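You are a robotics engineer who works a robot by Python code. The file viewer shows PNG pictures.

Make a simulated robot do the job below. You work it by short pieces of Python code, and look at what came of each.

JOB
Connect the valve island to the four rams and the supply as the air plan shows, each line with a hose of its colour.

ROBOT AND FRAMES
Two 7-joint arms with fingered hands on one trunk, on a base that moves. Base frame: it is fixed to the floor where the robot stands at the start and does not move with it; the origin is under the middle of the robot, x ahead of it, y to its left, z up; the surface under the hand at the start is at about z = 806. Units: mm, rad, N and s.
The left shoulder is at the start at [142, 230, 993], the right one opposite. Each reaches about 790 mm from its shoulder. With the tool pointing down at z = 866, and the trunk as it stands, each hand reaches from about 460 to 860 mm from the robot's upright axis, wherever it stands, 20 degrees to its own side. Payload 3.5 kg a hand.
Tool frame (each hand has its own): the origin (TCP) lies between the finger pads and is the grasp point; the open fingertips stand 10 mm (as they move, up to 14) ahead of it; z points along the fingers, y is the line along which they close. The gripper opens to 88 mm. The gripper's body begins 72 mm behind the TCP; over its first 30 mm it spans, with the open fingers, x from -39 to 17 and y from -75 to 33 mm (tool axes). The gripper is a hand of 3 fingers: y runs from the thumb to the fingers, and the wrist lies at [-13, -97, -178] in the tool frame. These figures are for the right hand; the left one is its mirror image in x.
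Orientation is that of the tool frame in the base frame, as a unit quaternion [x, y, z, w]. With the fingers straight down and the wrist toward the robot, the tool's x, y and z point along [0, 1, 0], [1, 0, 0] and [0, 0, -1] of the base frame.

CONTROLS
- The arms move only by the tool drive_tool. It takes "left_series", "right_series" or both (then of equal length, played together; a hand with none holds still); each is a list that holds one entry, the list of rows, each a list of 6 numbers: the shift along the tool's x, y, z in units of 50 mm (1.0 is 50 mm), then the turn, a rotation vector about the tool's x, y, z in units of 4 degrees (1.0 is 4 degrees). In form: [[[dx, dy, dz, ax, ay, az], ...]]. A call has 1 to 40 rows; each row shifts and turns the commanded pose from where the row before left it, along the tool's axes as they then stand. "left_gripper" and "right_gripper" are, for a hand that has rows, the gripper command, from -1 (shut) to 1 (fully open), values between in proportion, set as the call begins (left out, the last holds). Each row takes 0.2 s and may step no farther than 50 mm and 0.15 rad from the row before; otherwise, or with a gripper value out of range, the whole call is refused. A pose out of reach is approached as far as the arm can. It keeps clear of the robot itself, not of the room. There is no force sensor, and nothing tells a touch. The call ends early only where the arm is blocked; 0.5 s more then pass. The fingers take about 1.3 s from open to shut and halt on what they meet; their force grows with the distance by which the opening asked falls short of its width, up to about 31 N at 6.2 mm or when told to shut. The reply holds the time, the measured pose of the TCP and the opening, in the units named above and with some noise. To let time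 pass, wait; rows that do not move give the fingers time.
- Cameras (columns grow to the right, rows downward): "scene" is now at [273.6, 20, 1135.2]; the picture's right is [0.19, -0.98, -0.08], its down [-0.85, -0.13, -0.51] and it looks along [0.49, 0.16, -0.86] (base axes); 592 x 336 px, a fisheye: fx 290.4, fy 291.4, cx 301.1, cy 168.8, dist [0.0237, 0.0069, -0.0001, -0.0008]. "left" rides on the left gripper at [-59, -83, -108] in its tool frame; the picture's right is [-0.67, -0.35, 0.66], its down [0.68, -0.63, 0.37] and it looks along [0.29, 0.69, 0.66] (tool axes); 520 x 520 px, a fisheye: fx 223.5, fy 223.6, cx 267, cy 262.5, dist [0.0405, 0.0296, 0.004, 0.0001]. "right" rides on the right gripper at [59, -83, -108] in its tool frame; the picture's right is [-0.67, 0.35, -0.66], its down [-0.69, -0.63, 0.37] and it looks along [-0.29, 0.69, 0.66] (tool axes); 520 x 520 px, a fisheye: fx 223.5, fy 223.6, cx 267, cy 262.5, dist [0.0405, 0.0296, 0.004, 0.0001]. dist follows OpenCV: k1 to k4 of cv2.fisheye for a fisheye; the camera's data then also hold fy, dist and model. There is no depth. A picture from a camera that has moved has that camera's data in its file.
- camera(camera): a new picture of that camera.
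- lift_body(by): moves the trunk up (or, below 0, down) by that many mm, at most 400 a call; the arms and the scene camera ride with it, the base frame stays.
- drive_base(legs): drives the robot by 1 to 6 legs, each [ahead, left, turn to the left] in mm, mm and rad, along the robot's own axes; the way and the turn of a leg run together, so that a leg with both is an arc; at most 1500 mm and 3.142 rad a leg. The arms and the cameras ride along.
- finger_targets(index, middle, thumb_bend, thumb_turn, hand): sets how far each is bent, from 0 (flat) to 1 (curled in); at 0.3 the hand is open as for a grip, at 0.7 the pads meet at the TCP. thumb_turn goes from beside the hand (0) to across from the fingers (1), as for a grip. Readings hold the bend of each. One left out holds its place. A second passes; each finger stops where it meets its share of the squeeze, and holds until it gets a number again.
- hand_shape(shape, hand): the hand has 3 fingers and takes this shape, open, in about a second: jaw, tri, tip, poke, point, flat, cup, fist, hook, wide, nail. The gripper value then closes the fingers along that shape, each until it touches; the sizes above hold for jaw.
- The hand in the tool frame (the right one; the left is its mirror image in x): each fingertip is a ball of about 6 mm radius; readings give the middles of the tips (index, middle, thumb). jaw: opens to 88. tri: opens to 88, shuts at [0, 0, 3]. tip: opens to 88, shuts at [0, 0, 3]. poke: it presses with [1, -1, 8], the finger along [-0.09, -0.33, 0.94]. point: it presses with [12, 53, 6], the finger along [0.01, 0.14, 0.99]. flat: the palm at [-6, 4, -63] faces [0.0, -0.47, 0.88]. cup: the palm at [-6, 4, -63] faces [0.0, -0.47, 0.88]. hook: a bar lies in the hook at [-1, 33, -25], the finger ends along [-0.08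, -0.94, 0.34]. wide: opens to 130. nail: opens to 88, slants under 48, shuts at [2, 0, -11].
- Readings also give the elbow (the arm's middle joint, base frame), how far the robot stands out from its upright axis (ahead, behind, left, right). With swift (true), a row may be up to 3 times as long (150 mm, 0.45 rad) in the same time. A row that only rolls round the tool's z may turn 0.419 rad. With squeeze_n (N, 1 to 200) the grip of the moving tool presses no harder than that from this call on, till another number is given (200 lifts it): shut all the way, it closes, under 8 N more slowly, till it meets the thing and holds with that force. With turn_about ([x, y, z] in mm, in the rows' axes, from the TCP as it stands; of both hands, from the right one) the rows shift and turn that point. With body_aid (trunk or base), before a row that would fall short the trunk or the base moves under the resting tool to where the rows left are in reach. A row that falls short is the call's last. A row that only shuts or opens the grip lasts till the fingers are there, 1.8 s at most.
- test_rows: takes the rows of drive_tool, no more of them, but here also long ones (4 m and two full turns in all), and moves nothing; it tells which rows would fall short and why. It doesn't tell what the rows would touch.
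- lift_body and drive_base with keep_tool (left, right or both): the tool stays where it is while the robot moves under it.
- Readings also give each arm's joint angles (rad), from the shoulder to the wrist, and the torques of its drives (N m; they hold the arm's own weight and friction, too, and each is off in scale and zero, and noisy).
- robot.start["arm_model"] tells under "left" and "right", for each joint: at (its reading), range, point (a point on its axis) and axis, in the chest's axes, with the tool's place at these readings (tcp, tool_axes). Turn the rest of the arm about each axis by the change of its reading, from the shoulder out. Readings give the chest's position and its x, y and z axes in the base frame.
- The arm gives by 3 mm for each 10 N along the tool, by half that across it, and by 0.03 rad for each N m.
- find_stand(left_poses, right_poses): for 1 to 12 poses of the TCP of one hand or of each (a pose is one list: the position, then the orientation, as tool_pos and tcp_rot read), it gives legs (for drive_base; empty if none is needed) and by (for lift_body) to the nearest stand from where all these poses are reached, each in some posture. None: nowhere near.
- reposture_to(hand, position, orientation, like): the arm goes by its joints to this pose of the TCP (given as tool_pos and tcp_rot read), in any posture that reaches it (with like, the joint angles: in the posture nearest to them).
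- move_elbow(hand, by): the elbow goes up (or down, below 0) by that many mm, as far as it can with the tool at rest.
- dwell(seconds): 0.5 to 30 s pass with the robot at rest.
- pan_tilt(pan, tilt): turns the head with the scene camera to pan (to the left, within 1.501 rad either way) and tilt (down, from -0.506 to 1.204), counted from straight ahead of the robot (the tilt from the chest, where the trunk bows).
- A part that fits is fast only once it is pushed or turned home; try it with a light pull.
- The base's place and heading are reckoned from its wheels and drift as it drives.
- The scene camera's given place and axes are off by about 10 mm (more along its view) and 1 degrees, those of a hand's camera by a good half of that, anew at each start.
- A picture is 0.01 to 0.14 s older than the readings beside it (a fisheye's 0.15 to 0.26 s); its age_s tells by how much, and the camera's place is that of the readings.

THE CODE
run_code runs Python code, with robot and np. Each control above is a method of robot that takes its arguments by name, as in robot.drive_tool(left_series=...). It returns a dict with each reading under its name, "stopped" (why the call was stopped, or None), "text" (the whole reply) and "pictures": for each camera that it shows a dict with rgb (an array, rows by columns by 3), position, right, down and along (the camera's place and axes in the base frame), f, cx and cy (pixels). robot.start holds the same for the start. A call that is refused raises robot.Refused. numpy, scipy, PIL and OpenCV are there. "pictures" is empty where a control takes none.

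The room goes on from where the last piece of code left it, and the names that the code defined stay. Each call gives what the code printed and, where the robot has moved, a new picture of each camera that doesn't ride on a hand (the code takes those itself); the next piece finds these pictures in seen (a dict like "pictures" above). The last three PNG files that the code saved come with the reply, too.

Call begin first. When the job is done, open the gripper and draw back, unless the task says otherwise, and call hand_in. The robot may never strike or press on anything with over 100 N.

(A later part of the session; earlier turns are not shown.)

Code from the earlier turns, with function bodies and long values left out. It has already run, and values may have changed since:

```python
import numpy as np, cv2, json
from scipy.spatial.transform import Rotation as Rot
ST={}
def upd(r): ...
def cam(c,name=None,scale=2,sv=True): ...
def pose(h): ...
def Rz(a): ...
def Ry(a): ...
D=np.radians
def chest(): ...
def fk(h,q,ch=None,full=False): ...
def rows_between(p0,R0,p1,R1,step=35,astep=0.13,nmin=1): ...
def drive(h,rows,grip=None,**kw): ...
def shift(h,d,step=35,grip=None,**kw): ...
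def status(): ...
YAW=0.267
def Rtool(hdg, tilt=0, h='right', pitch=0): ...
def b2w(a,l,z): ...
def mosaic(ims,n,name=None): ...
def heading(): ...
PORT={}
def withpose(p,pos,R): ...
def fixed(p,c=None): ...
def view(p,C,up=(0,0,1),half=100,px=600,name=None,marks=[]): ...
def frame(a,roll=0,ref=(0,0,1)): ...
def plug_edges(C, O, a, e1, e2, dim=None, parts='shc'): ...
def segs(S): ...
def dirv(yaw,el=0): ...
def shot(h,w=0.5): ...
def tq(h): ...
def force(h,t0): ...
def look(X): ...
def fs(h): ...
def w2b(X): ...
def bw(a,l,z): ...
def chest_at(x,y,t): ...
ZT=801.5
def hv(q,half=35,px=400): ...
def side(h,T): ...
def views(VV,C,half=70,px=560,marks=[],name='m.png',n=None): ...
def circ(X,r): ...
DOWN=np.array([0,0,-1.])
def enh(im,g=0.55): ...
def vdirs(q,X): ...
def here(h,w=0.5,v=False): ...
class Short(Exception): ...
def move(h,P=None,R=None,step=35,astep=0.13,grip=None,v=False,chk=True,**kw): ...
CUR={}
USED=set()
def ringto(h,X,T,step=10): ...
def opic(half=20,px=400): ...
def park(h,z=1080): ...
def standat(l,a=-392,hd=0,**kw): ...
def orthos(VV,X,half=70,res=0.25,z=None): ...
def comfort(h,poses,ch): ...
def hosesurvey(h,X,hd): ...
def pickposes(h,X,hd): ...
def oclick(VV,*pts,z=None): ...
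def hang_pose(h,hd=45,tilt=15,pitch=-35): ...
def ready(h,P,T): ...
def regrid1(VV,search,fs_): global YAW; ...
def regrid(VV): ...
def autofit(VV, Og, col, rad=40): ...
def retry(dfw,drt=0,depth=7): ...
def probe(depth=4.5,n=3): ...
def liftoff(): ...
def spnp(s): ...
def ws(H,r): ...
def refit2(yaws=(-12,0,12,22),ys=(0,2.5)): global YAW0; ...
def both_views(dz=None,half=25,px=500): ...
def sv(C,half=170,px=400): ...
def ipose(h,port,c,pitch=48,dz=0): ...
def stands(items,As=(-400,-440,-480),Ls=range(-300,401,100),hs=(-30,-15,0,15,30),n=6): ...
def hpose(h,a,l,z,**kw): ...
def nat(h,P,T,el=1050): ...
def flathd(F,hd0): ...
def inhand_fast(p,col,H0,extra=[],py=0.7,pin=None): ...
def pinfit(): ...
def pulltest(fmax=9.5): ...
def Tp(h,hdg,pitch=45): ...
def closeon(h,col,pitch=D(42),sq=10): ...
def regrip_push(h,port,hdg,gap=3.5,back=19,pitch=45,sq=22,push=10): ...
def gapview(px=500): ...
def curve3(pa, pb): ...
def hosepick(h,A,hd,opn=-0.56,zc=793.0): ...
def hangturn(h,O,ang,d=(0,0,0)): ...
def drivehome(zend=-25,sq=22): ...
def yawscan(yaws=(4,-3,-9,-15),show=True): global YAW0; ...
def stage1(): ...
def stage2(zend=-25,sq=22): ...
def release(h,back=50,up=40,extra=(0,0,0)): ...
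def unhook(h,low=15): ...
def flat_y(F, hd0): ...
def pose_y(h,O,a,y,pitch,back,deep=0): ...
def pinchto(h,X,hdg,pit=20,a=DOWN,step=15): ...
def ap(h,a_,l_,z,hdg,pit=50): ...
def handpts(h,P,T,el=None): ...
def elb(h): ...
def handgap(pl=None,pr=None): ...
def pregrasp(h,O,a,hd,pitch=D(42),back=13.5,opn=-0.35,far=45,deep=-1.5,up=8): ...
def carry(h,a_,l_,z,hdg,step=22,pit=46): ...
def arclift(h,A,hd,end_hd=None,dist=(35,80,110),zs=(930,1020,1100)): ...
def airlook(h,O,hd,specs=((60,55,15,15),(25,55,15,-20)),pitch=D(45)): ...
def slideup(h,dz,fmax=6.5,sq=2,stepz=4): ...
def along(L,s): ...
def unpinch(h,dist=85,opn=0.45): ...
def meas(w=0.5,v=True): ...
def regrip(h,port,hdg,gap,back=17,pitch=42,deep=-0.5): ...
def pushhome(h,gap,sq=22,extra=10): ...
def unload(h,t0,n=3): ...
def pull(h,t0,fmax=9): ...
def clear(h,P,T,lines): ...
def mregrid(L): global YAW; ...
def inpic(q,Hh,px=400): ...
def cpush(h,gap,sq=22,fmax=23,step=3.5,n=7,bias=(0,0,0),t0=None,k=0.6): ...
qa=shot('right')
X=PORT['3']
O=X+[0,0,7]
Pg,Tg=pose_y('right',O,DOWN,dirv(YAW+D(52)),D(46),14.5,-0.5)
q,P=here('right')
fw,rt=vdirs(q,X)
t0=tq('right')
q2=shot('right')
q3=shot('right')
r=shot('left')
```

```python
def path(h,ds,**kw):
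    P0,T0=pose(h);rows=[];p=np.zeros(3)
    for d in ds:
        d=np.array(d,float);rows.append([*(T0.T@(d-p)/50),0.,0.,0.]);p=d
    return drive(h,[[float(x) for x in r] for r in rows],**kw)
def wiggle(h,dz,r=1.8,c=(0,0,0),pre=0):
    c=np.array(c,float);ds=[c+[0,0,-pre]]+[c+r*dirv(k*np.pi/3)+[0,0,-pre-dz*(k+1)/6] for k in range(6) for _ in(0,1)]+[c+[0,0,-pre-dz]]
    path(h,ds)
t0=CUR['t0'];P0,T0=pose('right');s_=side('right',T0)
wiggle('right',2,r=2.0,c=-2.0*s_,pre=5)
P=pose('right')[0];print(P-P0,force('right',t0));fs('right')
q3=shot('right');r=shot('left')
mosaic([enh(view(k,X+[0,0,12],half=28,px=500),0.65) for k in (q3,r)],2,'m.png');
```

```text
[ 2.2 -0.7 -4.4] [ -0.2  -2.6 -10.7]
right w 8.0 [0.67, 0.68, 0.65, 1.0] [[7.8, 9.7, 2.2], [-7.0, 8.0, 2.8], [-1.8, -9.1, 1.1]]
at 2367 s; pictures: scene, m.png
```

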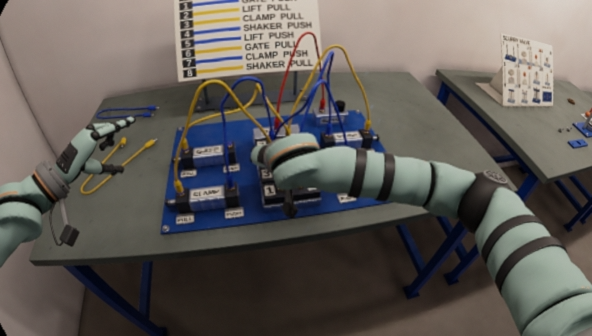

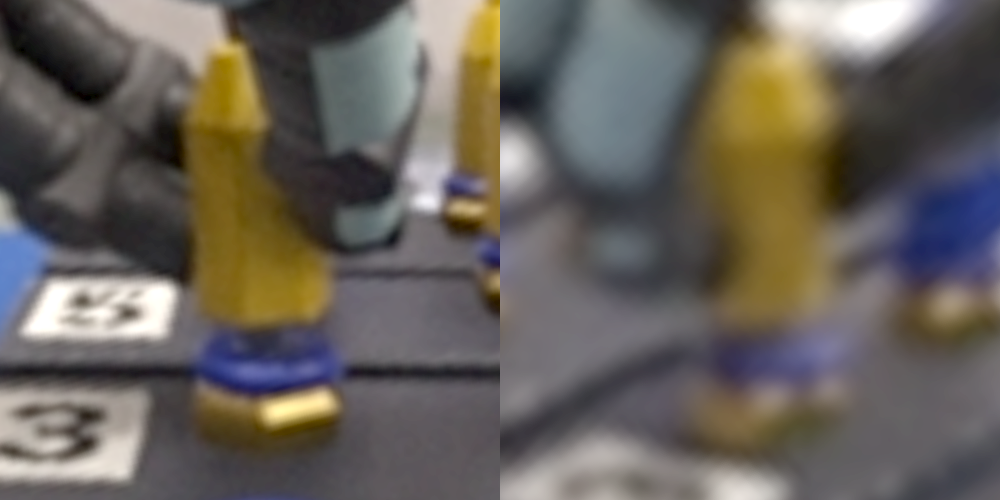

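```python
wiggle('right',4,r=1.8,c=-1.2*s_,pre=3)
P=pose('right')[0];print(P-P0,force('right',t0));fs('right')
q3=shot('right');r=shot('left')
mosaic([enh(view(k,X+[0,0,12],half=28,px=500),0.65) for k in (q3,r)],2,'m.png');
```

```text
[ 2.3 -0.5 -9.2] [  2.1  -0.5 -10.3]
right w 8.6 [0.67, 0.7, 0.65, 1.0] [[6.1, 10.5, 3.4], [-8.6, 7.2, 2.0], [-2.0, -10.4, 0.4]]
at 2371 s; pictures: scene, m.png
```

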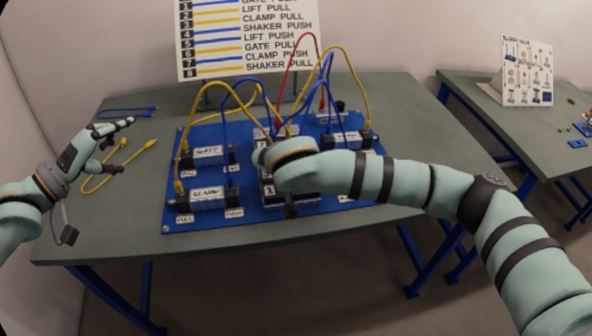

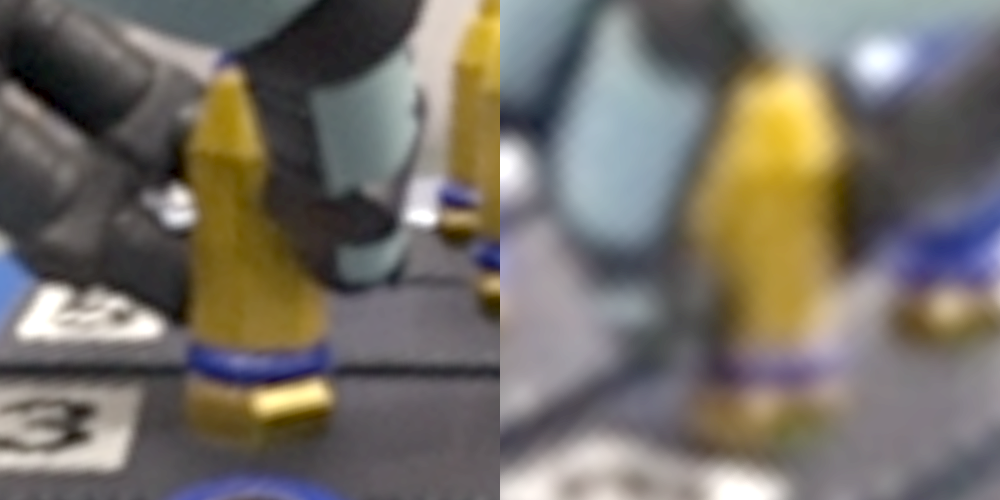

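```python
wiggle('right',3,r=1.0,pre=2);P=pose('right')[0];print(P-P0,force('right',t0))
unload('right',t0);q5=pull('right',t0);fs('right')
drive('right',[[0]*6],-0.38,squeeze_n=10);q6=shot('right')
mosaic([enh(view(k,X+[0,0,12],half=28,px=500),0.65) for k in (q5,q6)],2,'m.png');
```

```text
[  2.   -0.7 -12.2] [ -4.   -1.3 -23. ]
unloaded [ 2.7  2.  -4. ]
 pull dz 0.4 Fz 0.3; pull dz 1.3 Fz 5.6; pull dz 1.8 Fz 8.1; pull dz 2.7 Fz 11.8;right w 5.5 [0.67, 0.69, 0.66, 1.0] [[6.6, 9.9, 2.9], [-5.5, 7.2, 2.8], [-2.4, -10.0, 1.2]]
at 2380 s; pictures: scene, m.png
```

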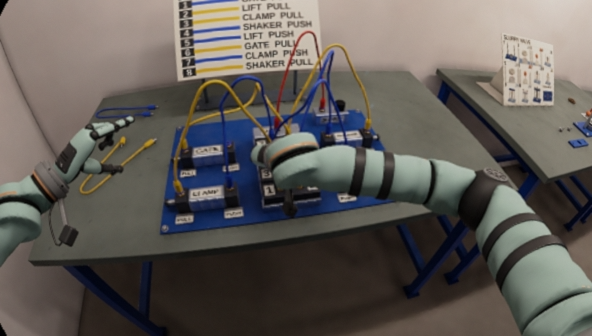

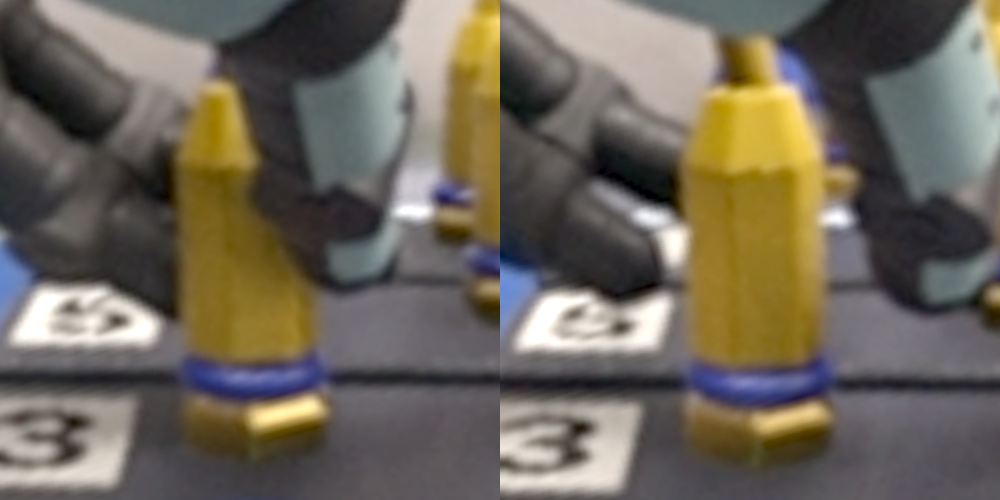

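```python
USED.add('3')
P,T=pose('right');sv_=side('right',T)
move('right',P+22*sv_+[0,0,6],T,step=8)
P,T=pose('right');move('right',P-60*dirv(YAW)+[0,0,15],T,step=15);move('right',P-140*dirv(YAW)+[0,0,45],T,step=25)
move('right',*ap('right',-120,-150,980,60,55))
look(bw(80,80,920))
ql=shot('left');qr=shot('right');s=shot('scene')
views([ql,s],bw(80,70,950),half=230,px=900)
```

```text
at 2388 s; pictures: scene, m.png
```

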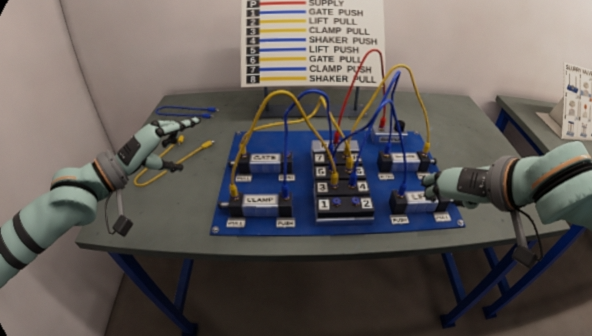

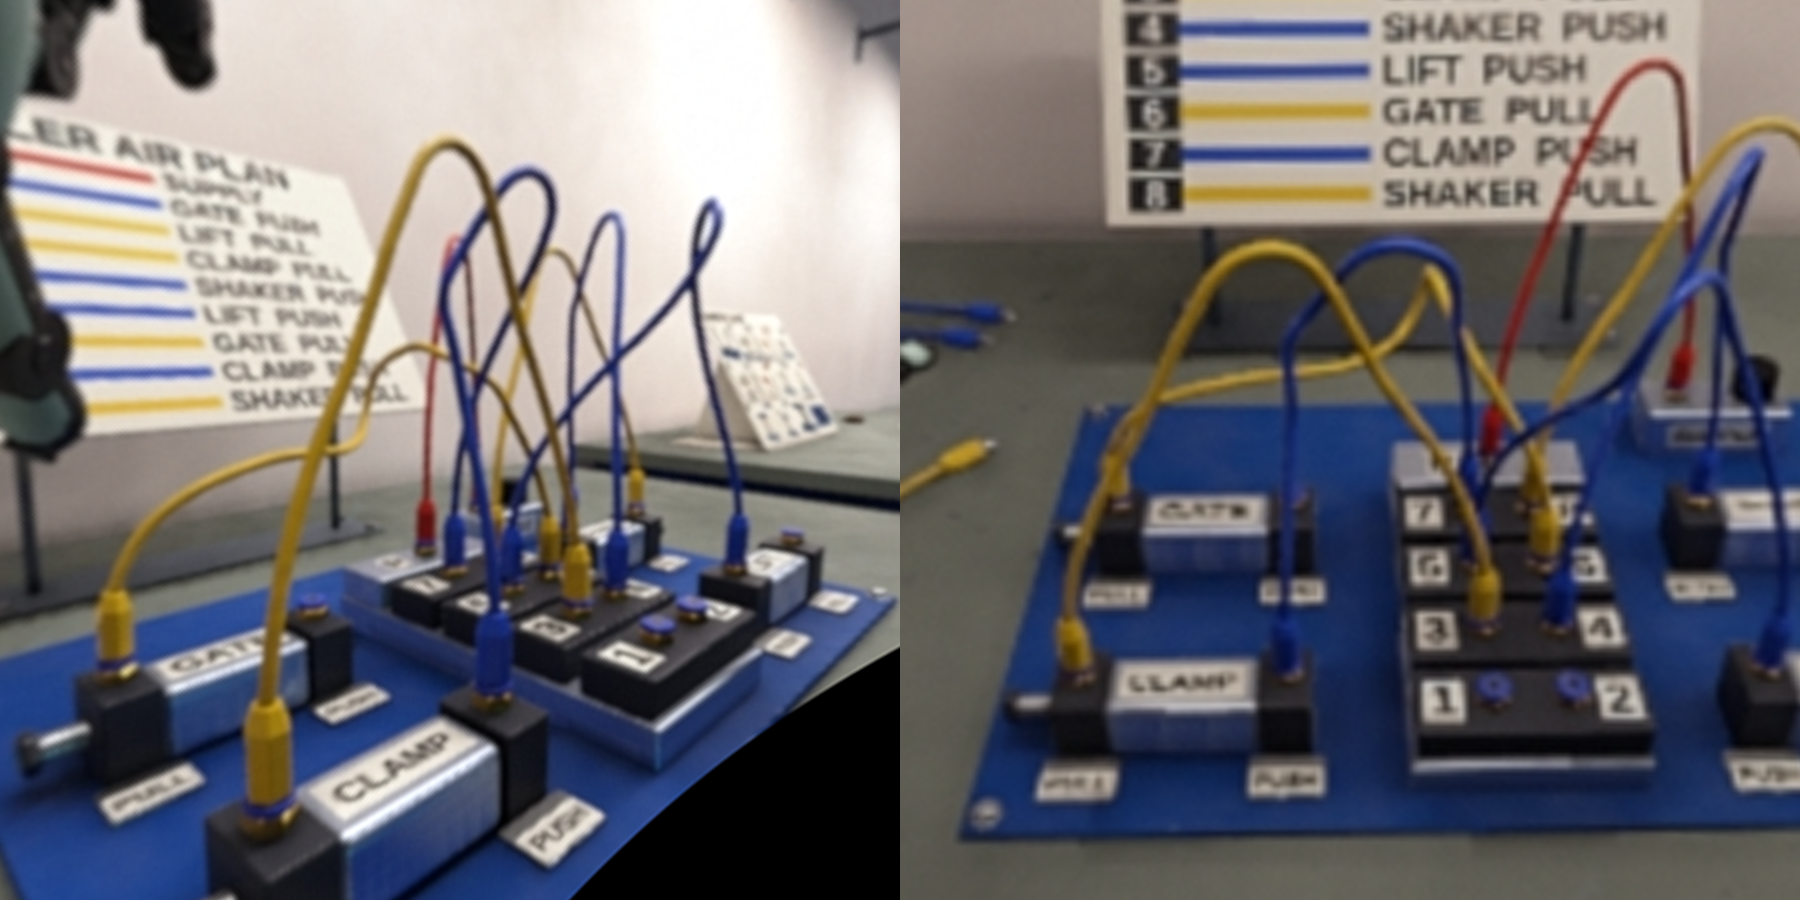

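```python
for al in((-400,400,0),(-400,330,0),(-410,400,-15),(-410,350,10)):
    b=bw(al[0],al[1],0);ch=chest_at(b[0],b[1],YAW+D(al[2]));print(al)
    for X,hdg in((bw(488,607,795),-90),(bw(474,602,795),-50),(bw(468,580,795),-10),(bw(455,450,795),-10)):
        print('  ',hdg,[(t,'%.1f'%comfort('left',[(X,Rtool(YAW+D(hdg),D(t),'left',0))],ch)[0]) for t in(-30,0,20,35,50)])
```

```text
(-400, 400, 0)
   -90 [(-30, '99.0'), (0, '99.0'), (20, '99.0'), (35, '99.0'), (50, '99.0')]
   -50 [(-30, '99.0'), (0, '99.0'), (20, '99.0'), (35, '99.0'), (50, '99.0')]
   -10 [(-30, '99.0'), (0, '99.0'), (20, '99.0'), (35, '99.0'), (50, '99.0')]
   -10 [(-30, '99.0'), (0, '99.0'), (20, '99.0'), (35, '99.0'), (50, '99.0')]
(-400, 330, 0)
   -90 [(-30, '99.0'), (0, '99.0'), (20, '99.0'), (35, '99.0'), (50, '99.0')]
   -50 [(-30, '99.0'), (0, '99.0'), (20, '99.0'), (35, '99.0'), (50, '99.0')]
   -10 [(-30, '99.0'), (0, '99.0'), (20, '99.0'), (35, '99.0'), (50, '99.0')]
   -10 [(-30, '99.0'), (0, '99.0'), (20, '99.0'), (35, '99.0'), (50, '99.0')]
(-410, 400, -15)
   -90 [(-30, '99.0'), (0, '99.0'), (20, '99.0'), (35, '99.0'), (50, '99.0')]
   -50 [(-30, '99.0'), (0, '99.0'), (20, '99.0'), (35, '99.0'), (50, '99.0')]
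   -10 [(-30, '99.0'), (0, '99.0'), (20, '99.0'), (35, '99.0'), (50, '99.0')]
   -10 [(-30, '99.0'), (0, '99.0'), (20, '99.0'), (35, '99.0'), (50, '99.0')]
(-410, 350, 10)
   -90 [(-30, '99.0'), (0, '99.0'), (20, '99.0'), (35, '99.0'), (50, '99.0')]
   -50 [(-30, '99.0'), (0, '99.0'), (20, '99.0'), (35, '99.0'), (50, '99.0')]
   -10 [(-30, '99.0'), (0, '99.0'), (20, '99.0'), (35, '99.0'), (50, '99.0')]
   -10 [(-30, '99.0'), (0, '99.0'), (20, '99.0'), (35, '99.0'), (50, '99.0')]
at 2388 s; pictures: none, as the robot has not moved
```

```python
def q7(P,T):return [float(x) for x in P]+Rot.from_matrix(T).as_quat().tolist()
print(ST['robot x, y, heading'],w2b([*ST['robot x, y, heading'][:2],0]),chest())
for X,hdg,pit in((bw(468,580,795),-10,0),(bw(468,580,795),-10,-12)):
    print(robot.find_stand(left_poses=[q7(X,Rtool(YAW+D(hdg),0,'left',D(pit)))])['text'][:300])
for a in(-400,-370,-340):
    b=bw(a,380,0);ch=chest_at(b[0],b[1],YAW)
    print(a,[(p,'%.1f'%comfort('left',[(bw(468,570,800),Rtool(YAW+D(-5),0,'left',D(p)))],ch)[0]) for p in(0,-10,-20,-30,-40,-50)])
for hdb in(-15,-30,-45):
    b=bw(-400,400,0);ch=chest_at(b[0],b[1],YAW+D(hdb))
    print(hdb,[(p,'%.1f'%comfort('left',[(bw(468,570,800),Rtool(YAW+D(-5),0,'left',D(p)))],ch)[0]) for p in(0,-10,-20,-30,-40,-50)])
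print(robot.start['text'][:1500])
```

```text
[-201.7, -44.0, 0.283] [-584.3   82.5    0. ] (array([-177.1,  -38.6, 1107.7]), array([[ 0.9, -0.3,  0.2],
       [ 0.3,  1. ,  0.1],
       [-0.2, -0. ,  1. ]]))
legs: [[375.0, 225.0, 0.0]]
by: -100.0
legs: [[375.0, 225.0, 0.0]]
by: -100.0
-400 [(0, '99.0'), (-10, '99.0'), (-20, '99.0'), (-30, '99.0'), (-40, '99.0'), (-50, '99.0')]
-370 [(0, '99.0'), (-10, '99.0'), (-20, '99.0'), (-30, '99.0'), (-40, '99.0'), (-50, '99.0')]
-340 [(0, '99.0'), (-10, '99.0'), (-20, '99.0'), (-30, '99.0'), (-40, '4.7'), (-50, '99.0')]
-15 [(0, '99.0'), (-10, '99.0'), (-20, '99.0'), (-30, '99.0'), (-40, '99.0'), (-50, '99.0')]
-30 [(0, '99.0'), (-10, '1.5'), (-20, '0.7'), (-30, '0.5'), (-40, '0.4'), (-50, '2.3')]
-45 [(0, '1.1'), (-10, '0.4'), (-20, '0.2'), (-30, '0.1'), (-40, '0.1'), (-50, '2.0')]
clock: 0.0
left_tool_pos: [469.6, 173.9, 1106.8]
left_tcp_rot: [0.707, 0.707, 0.0, 0.0]
left_grip_width: 87.8
left_shape: jaw
left_bend: [0.3, 0.3, 0.3, 0.97]
left_fingertips: [[-5.7, 49.9, 1.5], [8.7, 49.9, 3.0], [0.0, -50.1, 1.6]]
left_joint angles: [2.501, 1.384, -1.126, 1.969, 2.555, -2.239, 1.976]
left_joint torques: [7.2, -1.09, 4.25, -1.56, -0.3, -0.01, 0.03]
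left_elbow: [299.3, 430.8, 1154.2]
right_tool_pos: [537.3, -219.0, 1081.4]
right_tcp_rot: [0.707, 0.707, -0.001, 0.0]
right_grip_width: 87.4
right_shape: jaw
right_bend: [0.3, 0.3, 0.3, 0.97]
right_fingertips: [[4.6, 49.6, 2.4], [-9.3, 50.0, 2.5], [-0.1, -50.2, 1.8]]
right_joint angles: [2.389, 1.445, -1.208, 1.852, -2.173, 2.021, -2.855]
right_joint torques: [9.73, -0.18, 5.33, -1.32, -0.1, -0.36, 0.14]
right_elbow: [301.1, -445.4, 1135.3]
trunk travel left (down, up): [-75.0, 380.0]
robot x, y, heading: [1.7, 1.4, -0.001]
stands out: [601.0, 244.0, 497.0, 513.0]
chest position: [86.1, 0.2, 979.3]
chest axes: [[0.9281, 0.0, -0.3722], [0.0, 1.0, 0.0001], [0.3722, -0.0001, 0.9281]]
head pan, tilt: [0.208, 0.661]
at 2388 s; pictures: scene
```

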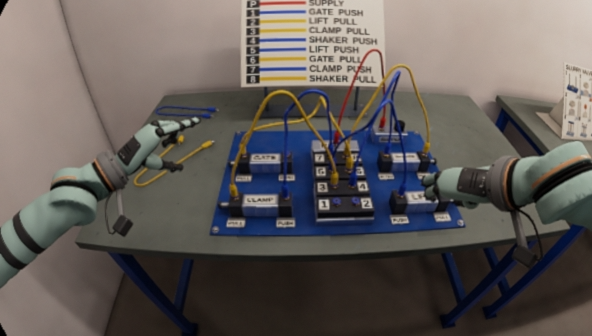

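```python
def chest_low(a,l,hd,f=1.0):
    b=bw(a,l,0);t=YAW+D(hd);x=25+f*60;z=1107-f*128;p=0.2+f*0.181
    return np.array([b[0],b[1],z])+x*dirv(t),Rz(t)@Ry(p)
print(chest_low(-584.3,82.5,0,0))
for al in((-410,400,0),(-410,400,-15),(-415,400,-25),(-415,450,-25),(-415,350,-25)):
    ch=chest_low(*al);out=[]
    for X,hdg in((bw(468,585,795),-10),(bw(474,600,795),-35)):
        for p in(0,-8):
            c_,Q=comfort('left',[(X,Rtool(YAW+D(hdg),0,'left',D(p)))],ch);out.append((round(c_,1),None if Q is None else (round(Q[0][3],2),round(fk('left',Q[0],ch,True)[2][3][2]))))
    print(al,out)
```

```text
(array([-177.7,  -37.1, 1107. ]), array([[ 0.9, -0.3,  0.2],
       [ 0.3,  1. ,  0.1],
       [-0.2,  0. ,  1. ]]))
(-410, 400, 0) [(99, None), (99, None), (99, None), (99, None)]
(-410, 400, -15) [(np.float64(2.5), (np.float64(0.43), 987)), (np.float64(0.7), (np.float64(0.8), 994)), (99, None), (99, None)]
(-415, 400, -25) [(np.float64(0.8), (np.float64(0.79), 998)), (np.float64(0.3), (np.float64(1.01), 997)), (99, None), (np.float64(3.3), (np.float64(0.51), 987))]
(-415, 450, -25) [(np.float64(0.7), (np.float64(0.83), 999)), (np.float64(0.2), (np.float64(1.04), 998)), (99, None), (np.float64(2.1), (np.float64(0.66), 999))]
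(-415, 350, -25) [(np.float64(1.1), (np.float64(0.69), 997)), (np.float64(0.4), (np.float64(0.93), 997)), (99, None), (99, None)]
at 2388 s; pictures: none, as the robot has not moved
```

```python
move('right',*ap('right',-130,-190,1040,55,60))
try:park('right',z=1170)
except Short as e:
    print(e);nat('right',b2w(400,-260,1170),Rtool(heading()+0.5,0,'right',D(-20)))
move('left',bw(-70,320,1120),pose('left')[1])
nat('left',b2w(520,250,1130),Rtool(heading()+D(5),0,'left',D(-15)))
standat(400,a=-520,hd=-12);standat(420,a=-418,hd=-25);print(ST['stopped'])
look(bw(350,520,800));status()
```

```text
nat err 0.0000 [ 1.2  0.9 -0.1  2.1  1.9 -2.6  1.9]
left like [1.2, 0.95, -0.13, 2.1, 1.87, -2.6, 1.86] got [1.276, 1.21, -0.344, 2.121, 1.789, -2.211, 1.77] [ 227.8  342.  1130.4]
base [-234.7, 275.8, 0.087] want [-227.97, 278.88, 0.07]
base [-132.5, 326.9, -0.153] want [-135.52, 326.38, -0.16]
None
clock 2401.9; robot x, y, heading [-132.7, 326.9, -0.153]; chest position [-103.2, 321.2, 1107.7]; trunk travel left (down, up) [-187.0, 268.0]; stands out [576.0, 265.0, 541.0, 568.0]; 
left [423.7, 494.0, 1129.9] [0.723, 0.679, 0.089, 0.093] w 77.7 q [1.278, 1.21, -0.346, 2.121, 1.789, -2.211, 1.768] el [223.3, 743.7, 1114.1]
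right [229.1, 9.3, 1169.7] [0.564, 0.807, 0.143, 0.102] w 27.9 q [1.187, 2.258, -0.499, 2.313, 2.368, -0.756, 0.393] el [-176.7, -165.6, 1263.1]
at 2402 s; pictures: scene
```

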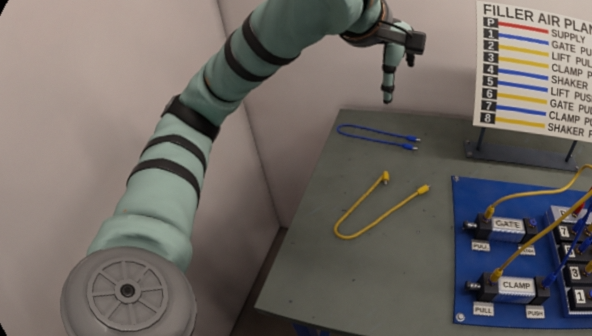

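```python
move('left',bw(330,560,1080),Rtool(YAW+D(-10),0,'left',D(-15)))
r=upd(robot.lift_body(by=-120));print(r['stopped']);status()
VV=[]
for X,tilt in((bw(470,590,ZT+85),0),(bw(480,590,ZT+65),25)):
    T=Rtool(YAW+D(-10),D(tilt),'left',D(-15));move('left',X,T);VV.append(shot('left'))
X=bw(478,585,ZT);print(X,YAW);orthos(VV,X,half=80,res=0.22)
```

```text
None
clock 2406.5; robot x, y, heading [-132.7, 326.9, -0.153]; chest position [-45.2, 312.3, 968.8]; trunk travel left (down, up) [-67.0, 388.0]; stands out [667.0, 265.0, 586.0, 556.0]; 
left [544.1, 668.7, 962.6] [0.662, 0.738, 0.099, 0.089] w 77.7 q [0.939, 1.662, -0.079, 1.808, 1.599, -1.522, 1.196] el [178.5, 805.9, 997.3]
right [226.8, 10.0, 1050.9] [0.565, 0.806, 0.143, 0.104] w 27.9 q [1.686, 2.478, -0.618, 2.379, 2.625, -0.915, 0.354] el [-173.1, -150.8, 1103.6]
LOW ELBOW left [266.5, 739.0, 912.6]
[679.6 733.4 801.5] 0.28099691614357875
at 2410 s; pictures: scene, m.png
```

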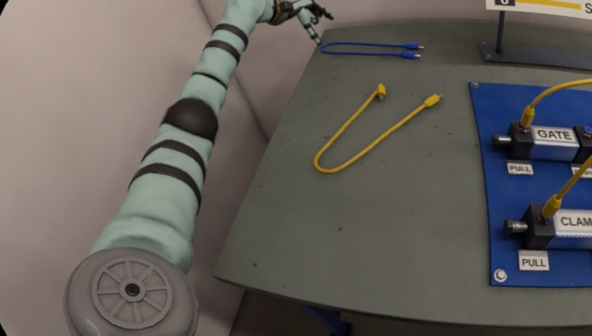

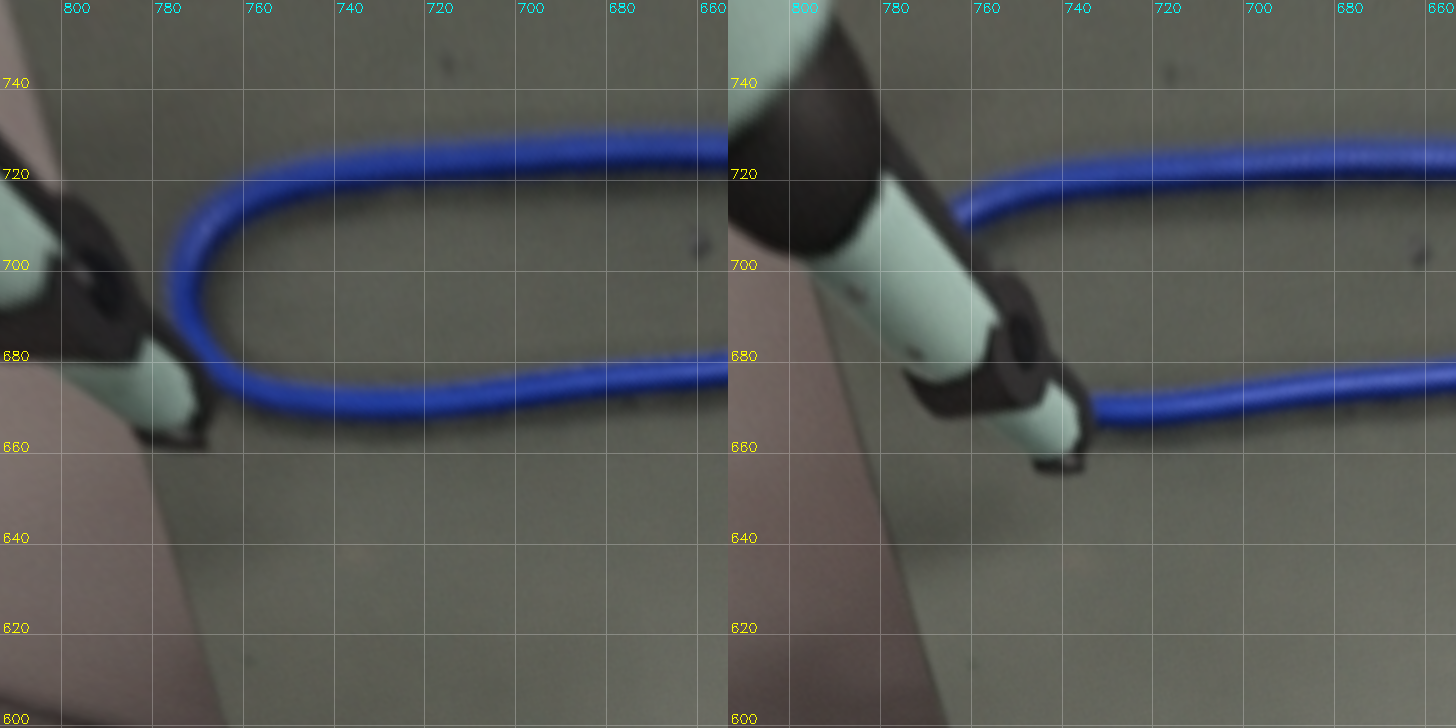

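```python
A=np.array([672.3,752,ZT+3]);hd=D(-10)
move('left',np.array([A[0],A[1],880]),Rtool(hd,0))
upd(robot.move_elbow(hand='left',by=70));print(ST['left_elbow'])
print(robot.test_rows(left_series=[rows_between(*pose('left'),np.array([A[0],A[1],793.]),Rtool(hd,0))])['text'][:300])
```

```text
[309.7, 682.0, 1029.8]
every row is in reach
left fingertips at the last pose, as now bent (base frame): [[713.0, 746.0, 788.0], [668.0, 761.0, 831.0], [625.0, 762.0, 789.0]]
at 2414 s; pictures: scene
```

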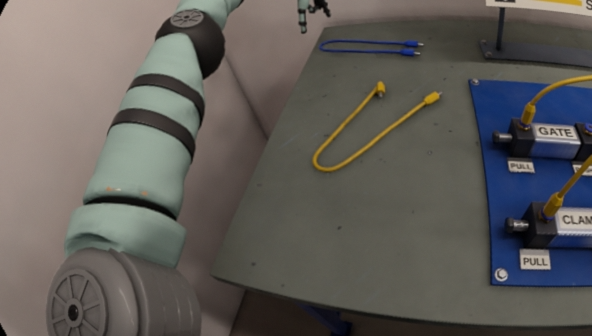

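```python
ims=hosepick('left',A,hd,opn=-0.54,zc=793.5);mosaic(ims,3,'m.png');
```

```text
down [  0.2   0.2 796.1] F [-5.2  0.4 -1.3]
left w 0.9 [0.75, 0.98, 0.5, 1.0] [[-2.8, 5.4, -10.6], [6.9, -3.6, -45.3], [-2.4, -10.4, -11.3]]
left w 0.2 [0.75, 1.0, 0.5, 1.0] [[-2.8, 5.4, -10.6], [6.9, -2.5, -48.8], [-2.4, -10.4, -11.3]]
at 2423 s; pictures: scene, m.png
```

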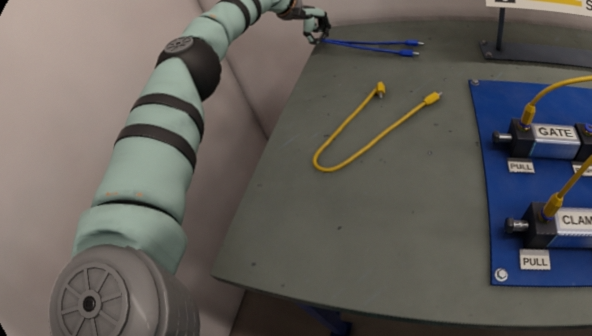

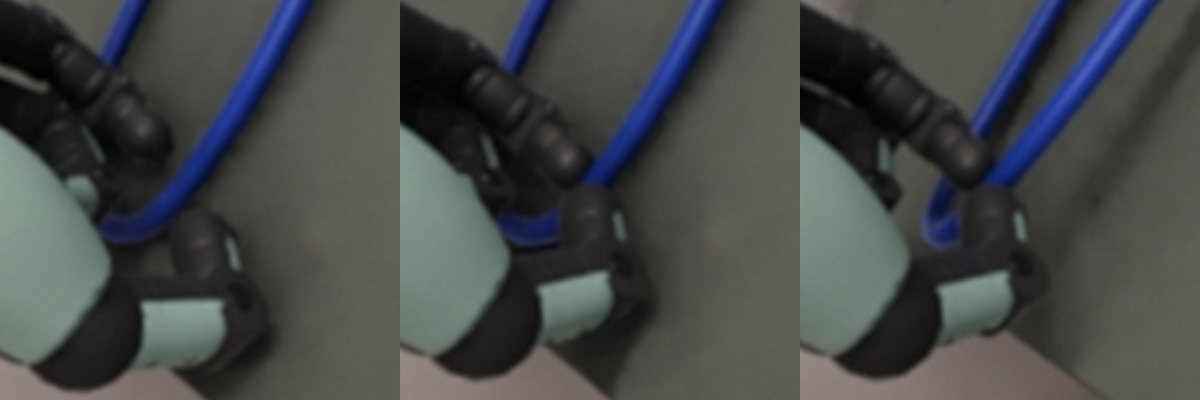

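```python
P,T=pose('left');move('left',P-110*dirv(YAW)-15*dirv(YAW+np.pi/2)+[0,0,-10],T,step=10);fs('left')
shift('left',[0,0,-14],step=5);drive('left',[[0]*6],-0.4);shift('left',[0,0,50],step=12)
X=np.array([A[0],A[1],ZT])-110*dirv(YAW)-15*dirv(YAW+np.pi/2)
VV=hosesurvey('left',X,YAW+D(-25));orthos(VV,X+[20,-20,0],half=80,res=0.22)
```

```text
left w 0.2 [0.75, 1.0, 0.5, 1.0] [[-2.8, 5.4, -10.6], [6.9, -2.5, -48.8], [-2.4, -10.4, -11.3]]
at 2433 s; pictures: scene, m.png
```

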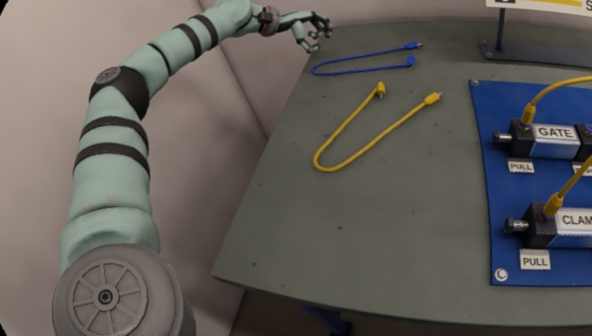

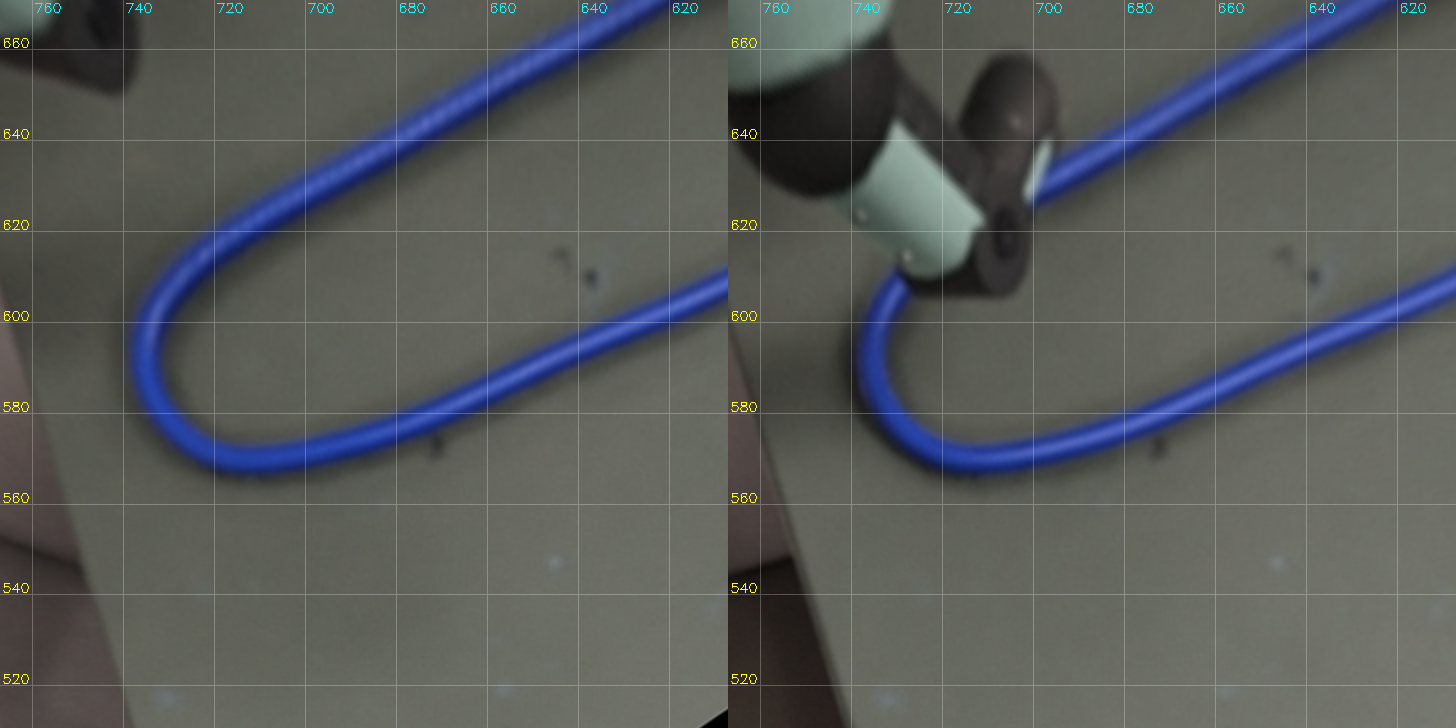

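```python
A=np.array([577,729,ZT+3]);hd=D(-42)
print([comfort('left',[(np.array([A[0],A[1],793.]),Rtool(h_,0))],chest())[0] for h_ in(D(-30),D(-42),D(-55))])
move('left',np.array([A[0],A[1],870]),Rtool(hd,0));print(ST['left_elbow'])
ims=hosepick('left',A,hd,opn=-0.54,zc=791.5);mosaic(ims,3,'m.png');
```

```text
[np.float64(0.14591448852720046), np.float64(0.7286480963313738), np.float64(1.8184999182404988)]
[226.8, 775.0, 1010.1]
down [ -1.2   0.5 793.9] F [  1.3  -1.2 -12.2]
left w 3.2 [0.75, 0.93, 0.5, 1.0] [[-3.2, 5.9, -10.6], [7.5, -3.4, -40.2], [-2.0, -9.3, -12.2]]
left w 2.1 [0.75, 1.0, 0.5, 1.0] [[-3.2, 5.9, -10.6], [6.7, -2.6, -48.2], [-2.3, -8.7, -11.0]]
at 2443 s; pictures: scene, m.png
```

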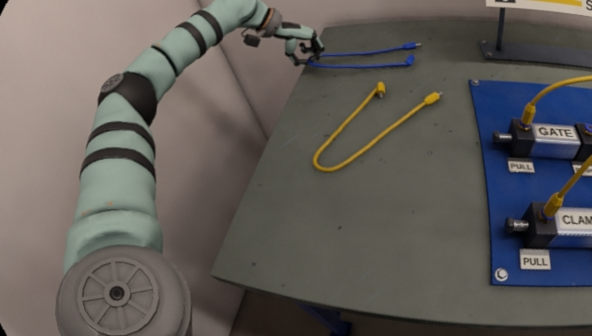

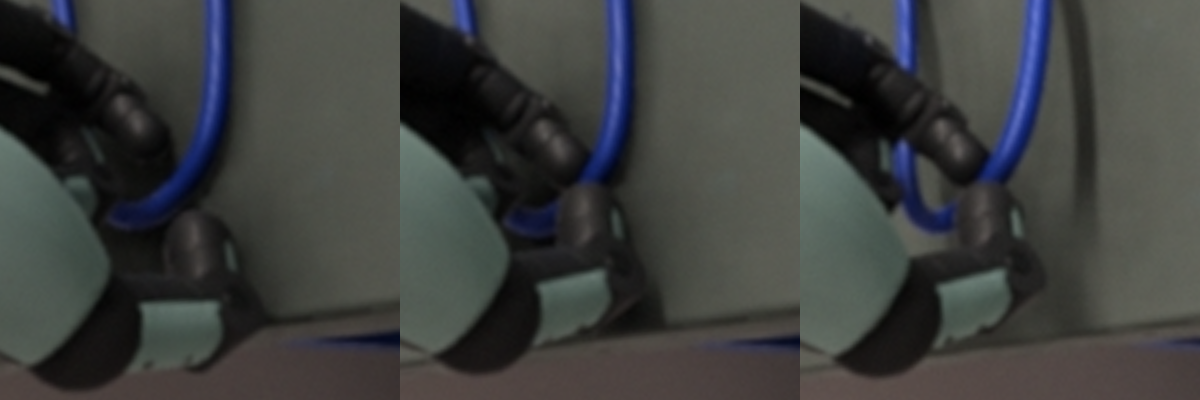

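```python
t0=tq('left');P,T=pose('left');move('left',np.array([P[0],P[1],802]),T,step=6);shift('left',[0,0,-7.5],step=2);print(pose('left')[0][2],force('left',t0))
drive('left',[[0]*6],-1,squeeze_n=20);fs('left');a1=shot('left',1.0);fs('left');print(force('left',t0))
shift('left',[0,0,25],step=6);fs('left');a2=shot('left')
mosaic([hv(q,30,500) for q in(a1,a2)],2,'m.png');
```

```text
794.4 [ 0.8 -0.6 -1.9]
left w 1.8 [0.75, 1.0, 0.51, 1.0] [[-3.2, 5.9, -10.6], [6.7, -2.6, -48.2], [-1.6, -8.5, -11.4]]
left w 1.3 [0.75, 1.0, 0.51, 1.0] [[-3.2, 5.9, -10.6], [6.7, -2.6, -48.2], [-1.6, -8.5, -11.4]]
[-0.5 -0.4 -2.1]
left w 0.6 [0.75, 1.0, 0.52, 1.0] [[-3.0, 6.3, -9.5], [6.7, -2.6, -48.2], [-1.6, -8.5, -11.4]]
at 2449 s; pictures: scene, m.png
```

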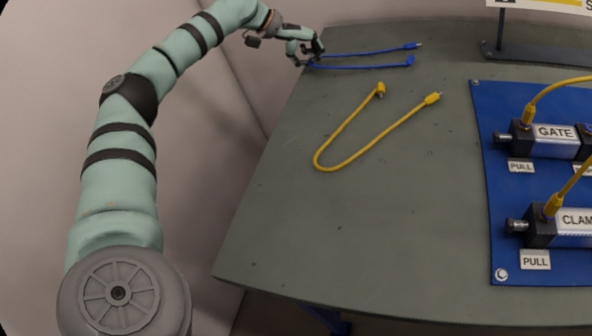

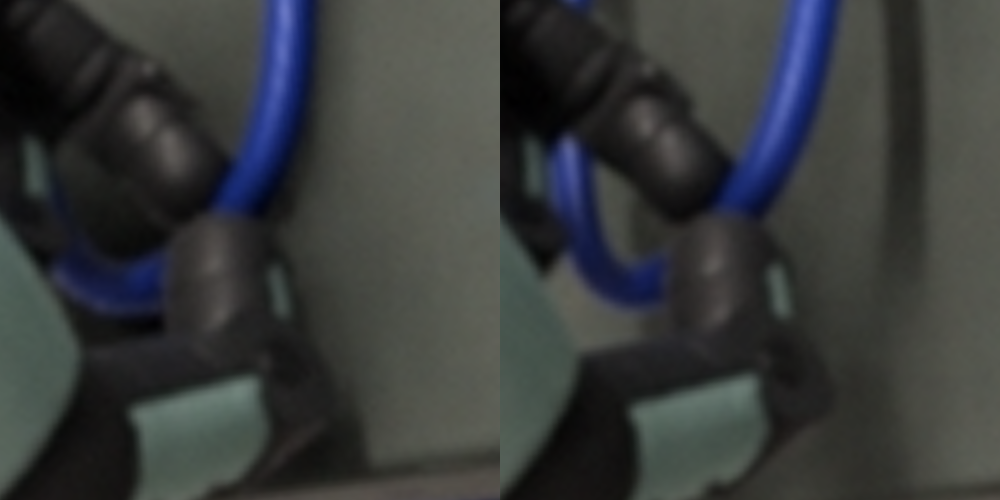

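```python
dv=dirv(D(-66));ims=[];look(bw(380,480,880))
for d,z,f in((25,890,0.25),(70,970,0.55),(120,1040,0.85),(140,1075,1)):
    T=Rtool(hd+D(18*f),D(8*f),'left',D(-30*f));ringto('left',np.array([A[0],A[1],z])+d*dv,T,step=12);ims.append(sv(bw(400,480,900),half=220,px=480))
mosaic(ims,4,'m.png');fs('left')
```

```text
left w 0.0 [0.75, 1.0, 0.52, 1.0] [[-3.0, 6.3, -9.5], [6.7, -2.6, -48.2], [-1.6, -8.5, -11.4]]
at 2459 s; pictures: scene, m.png
```

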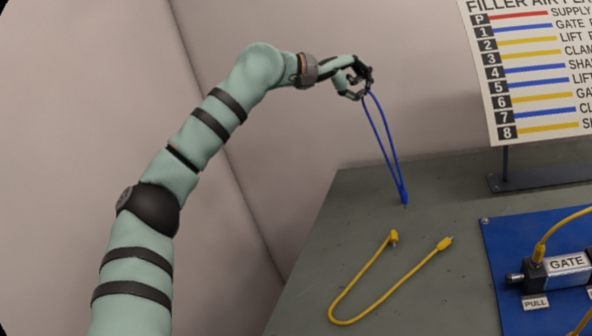

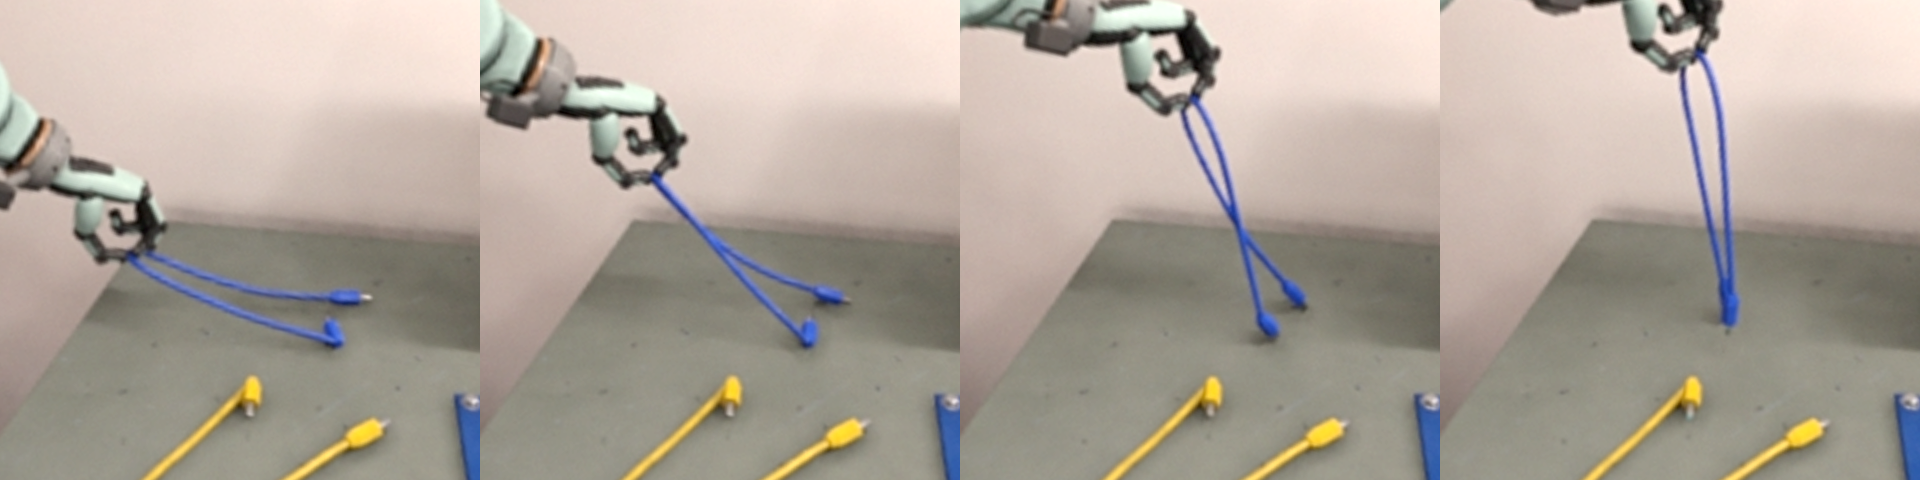

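```python
P,T=pose('left');move('left',P+[0,0,35],T,step=10)
ringto('left',bw(200,370,1110),Rtool(YAW+D(-8),D(5),'left',D(-28)),step=14);fs('left')
standat(230,a=-580,hd=0,keep_tool='left');print(ST['stopped'])
look(bw(120,380,880));upd(robot.dwell(seconds=2));s=shot('scene');ql=shot('left');status()
views([s,ql],bw(190,370,850),half=170,px=600)
```

```text
left w 0.0 [0.75, 1.0, 0.52, 1.0] [[-3.0, 6.3, -9.5], [6.7, -2.6, -48.2], [-1.6, -8.5, -11.4]]
base [-242.5, 100.2, 0.266] want [-238.48, 98.91, 0.28]
None
clock 2476.5; robot x, y, heading [-242.5, 100.2, 0.266]; chest position [-153.0, 121.6, 966.9]; trunk travel left (down, up) [-66.0, 389.0]; stands out [817.0, 258.0, 408.0, 557.0]; 
left [486.0, 441.9, 1096.2] [0.648, 0.721, 0.154, 0.192] w 0.0 q [2.175, 0.941, -1.086, 1.103, 1.491, -1.194, 0.946] el [67.5, 530.1, 1079.3]
right [217.6, -45.1, 1049.6] [0.384, 0.906, 0.162, 0.07] w 27.9 q [1.695, 2.475, -0.618, 2.377, 2.625, -0.923, 0.361] el [-81.4, -355.5, 1099.4]
at 2476 s; pictures: scene, m.png
```

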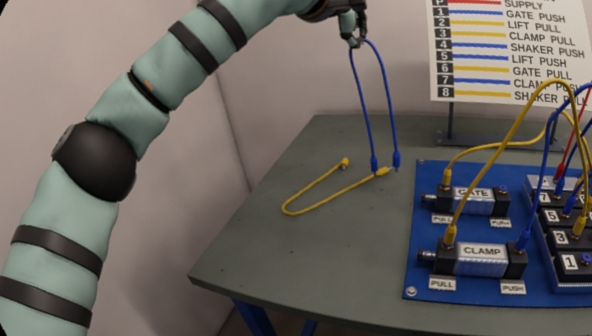

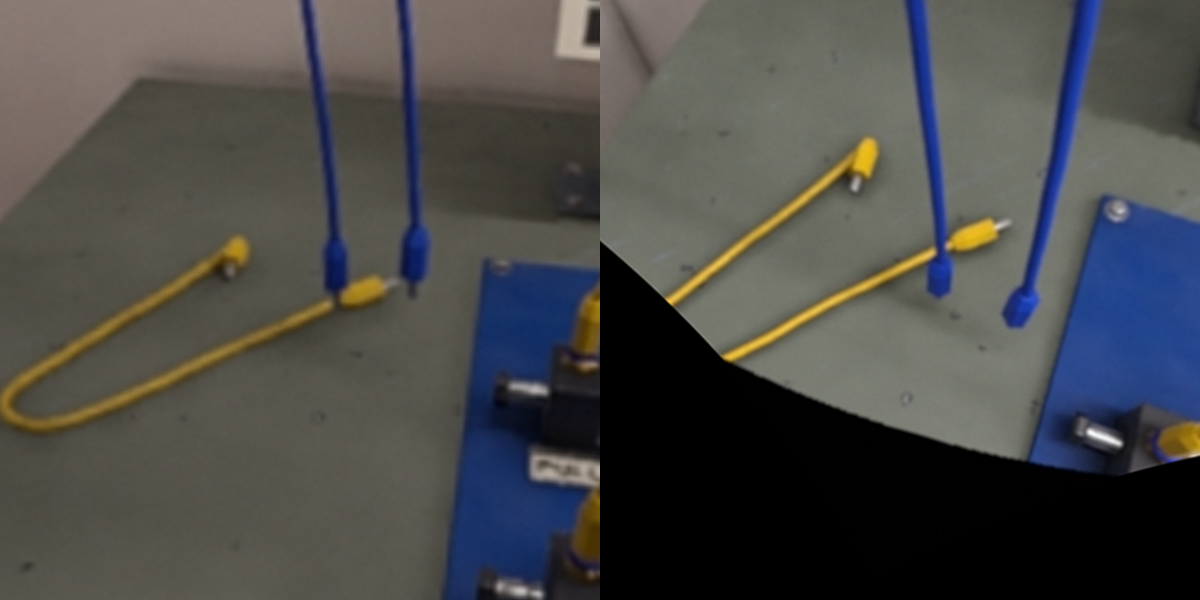

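```python
ims=[]
for a_,z,p in((200,1075,-28),(150,1040,-24),(70,985,-18),(10,915,-10),(-30,850,-4),(-40,822,0)):
    ringto('left',bw(a_,352,z),Rtool(YAW+D(-5),0,'left',D(p)),step=14)
    if z in(1040,915,822):ims.append(sv(bw(90,350,850),half=190,px=600))
mosaic(ims,3,'m.png');fs('left');print(ST['left_elbow'])
```

```text
left w 0.0 [0.75, 1.0, 0.52, 1.0] [[-3.0, 6.3, -9.5], [6.7, -2.6, -48.2], [-1.6, -8.5, -11.4]]
[8.9, 610.3, 1018.7]
at 2488 s; pictures: scene, m.png
```

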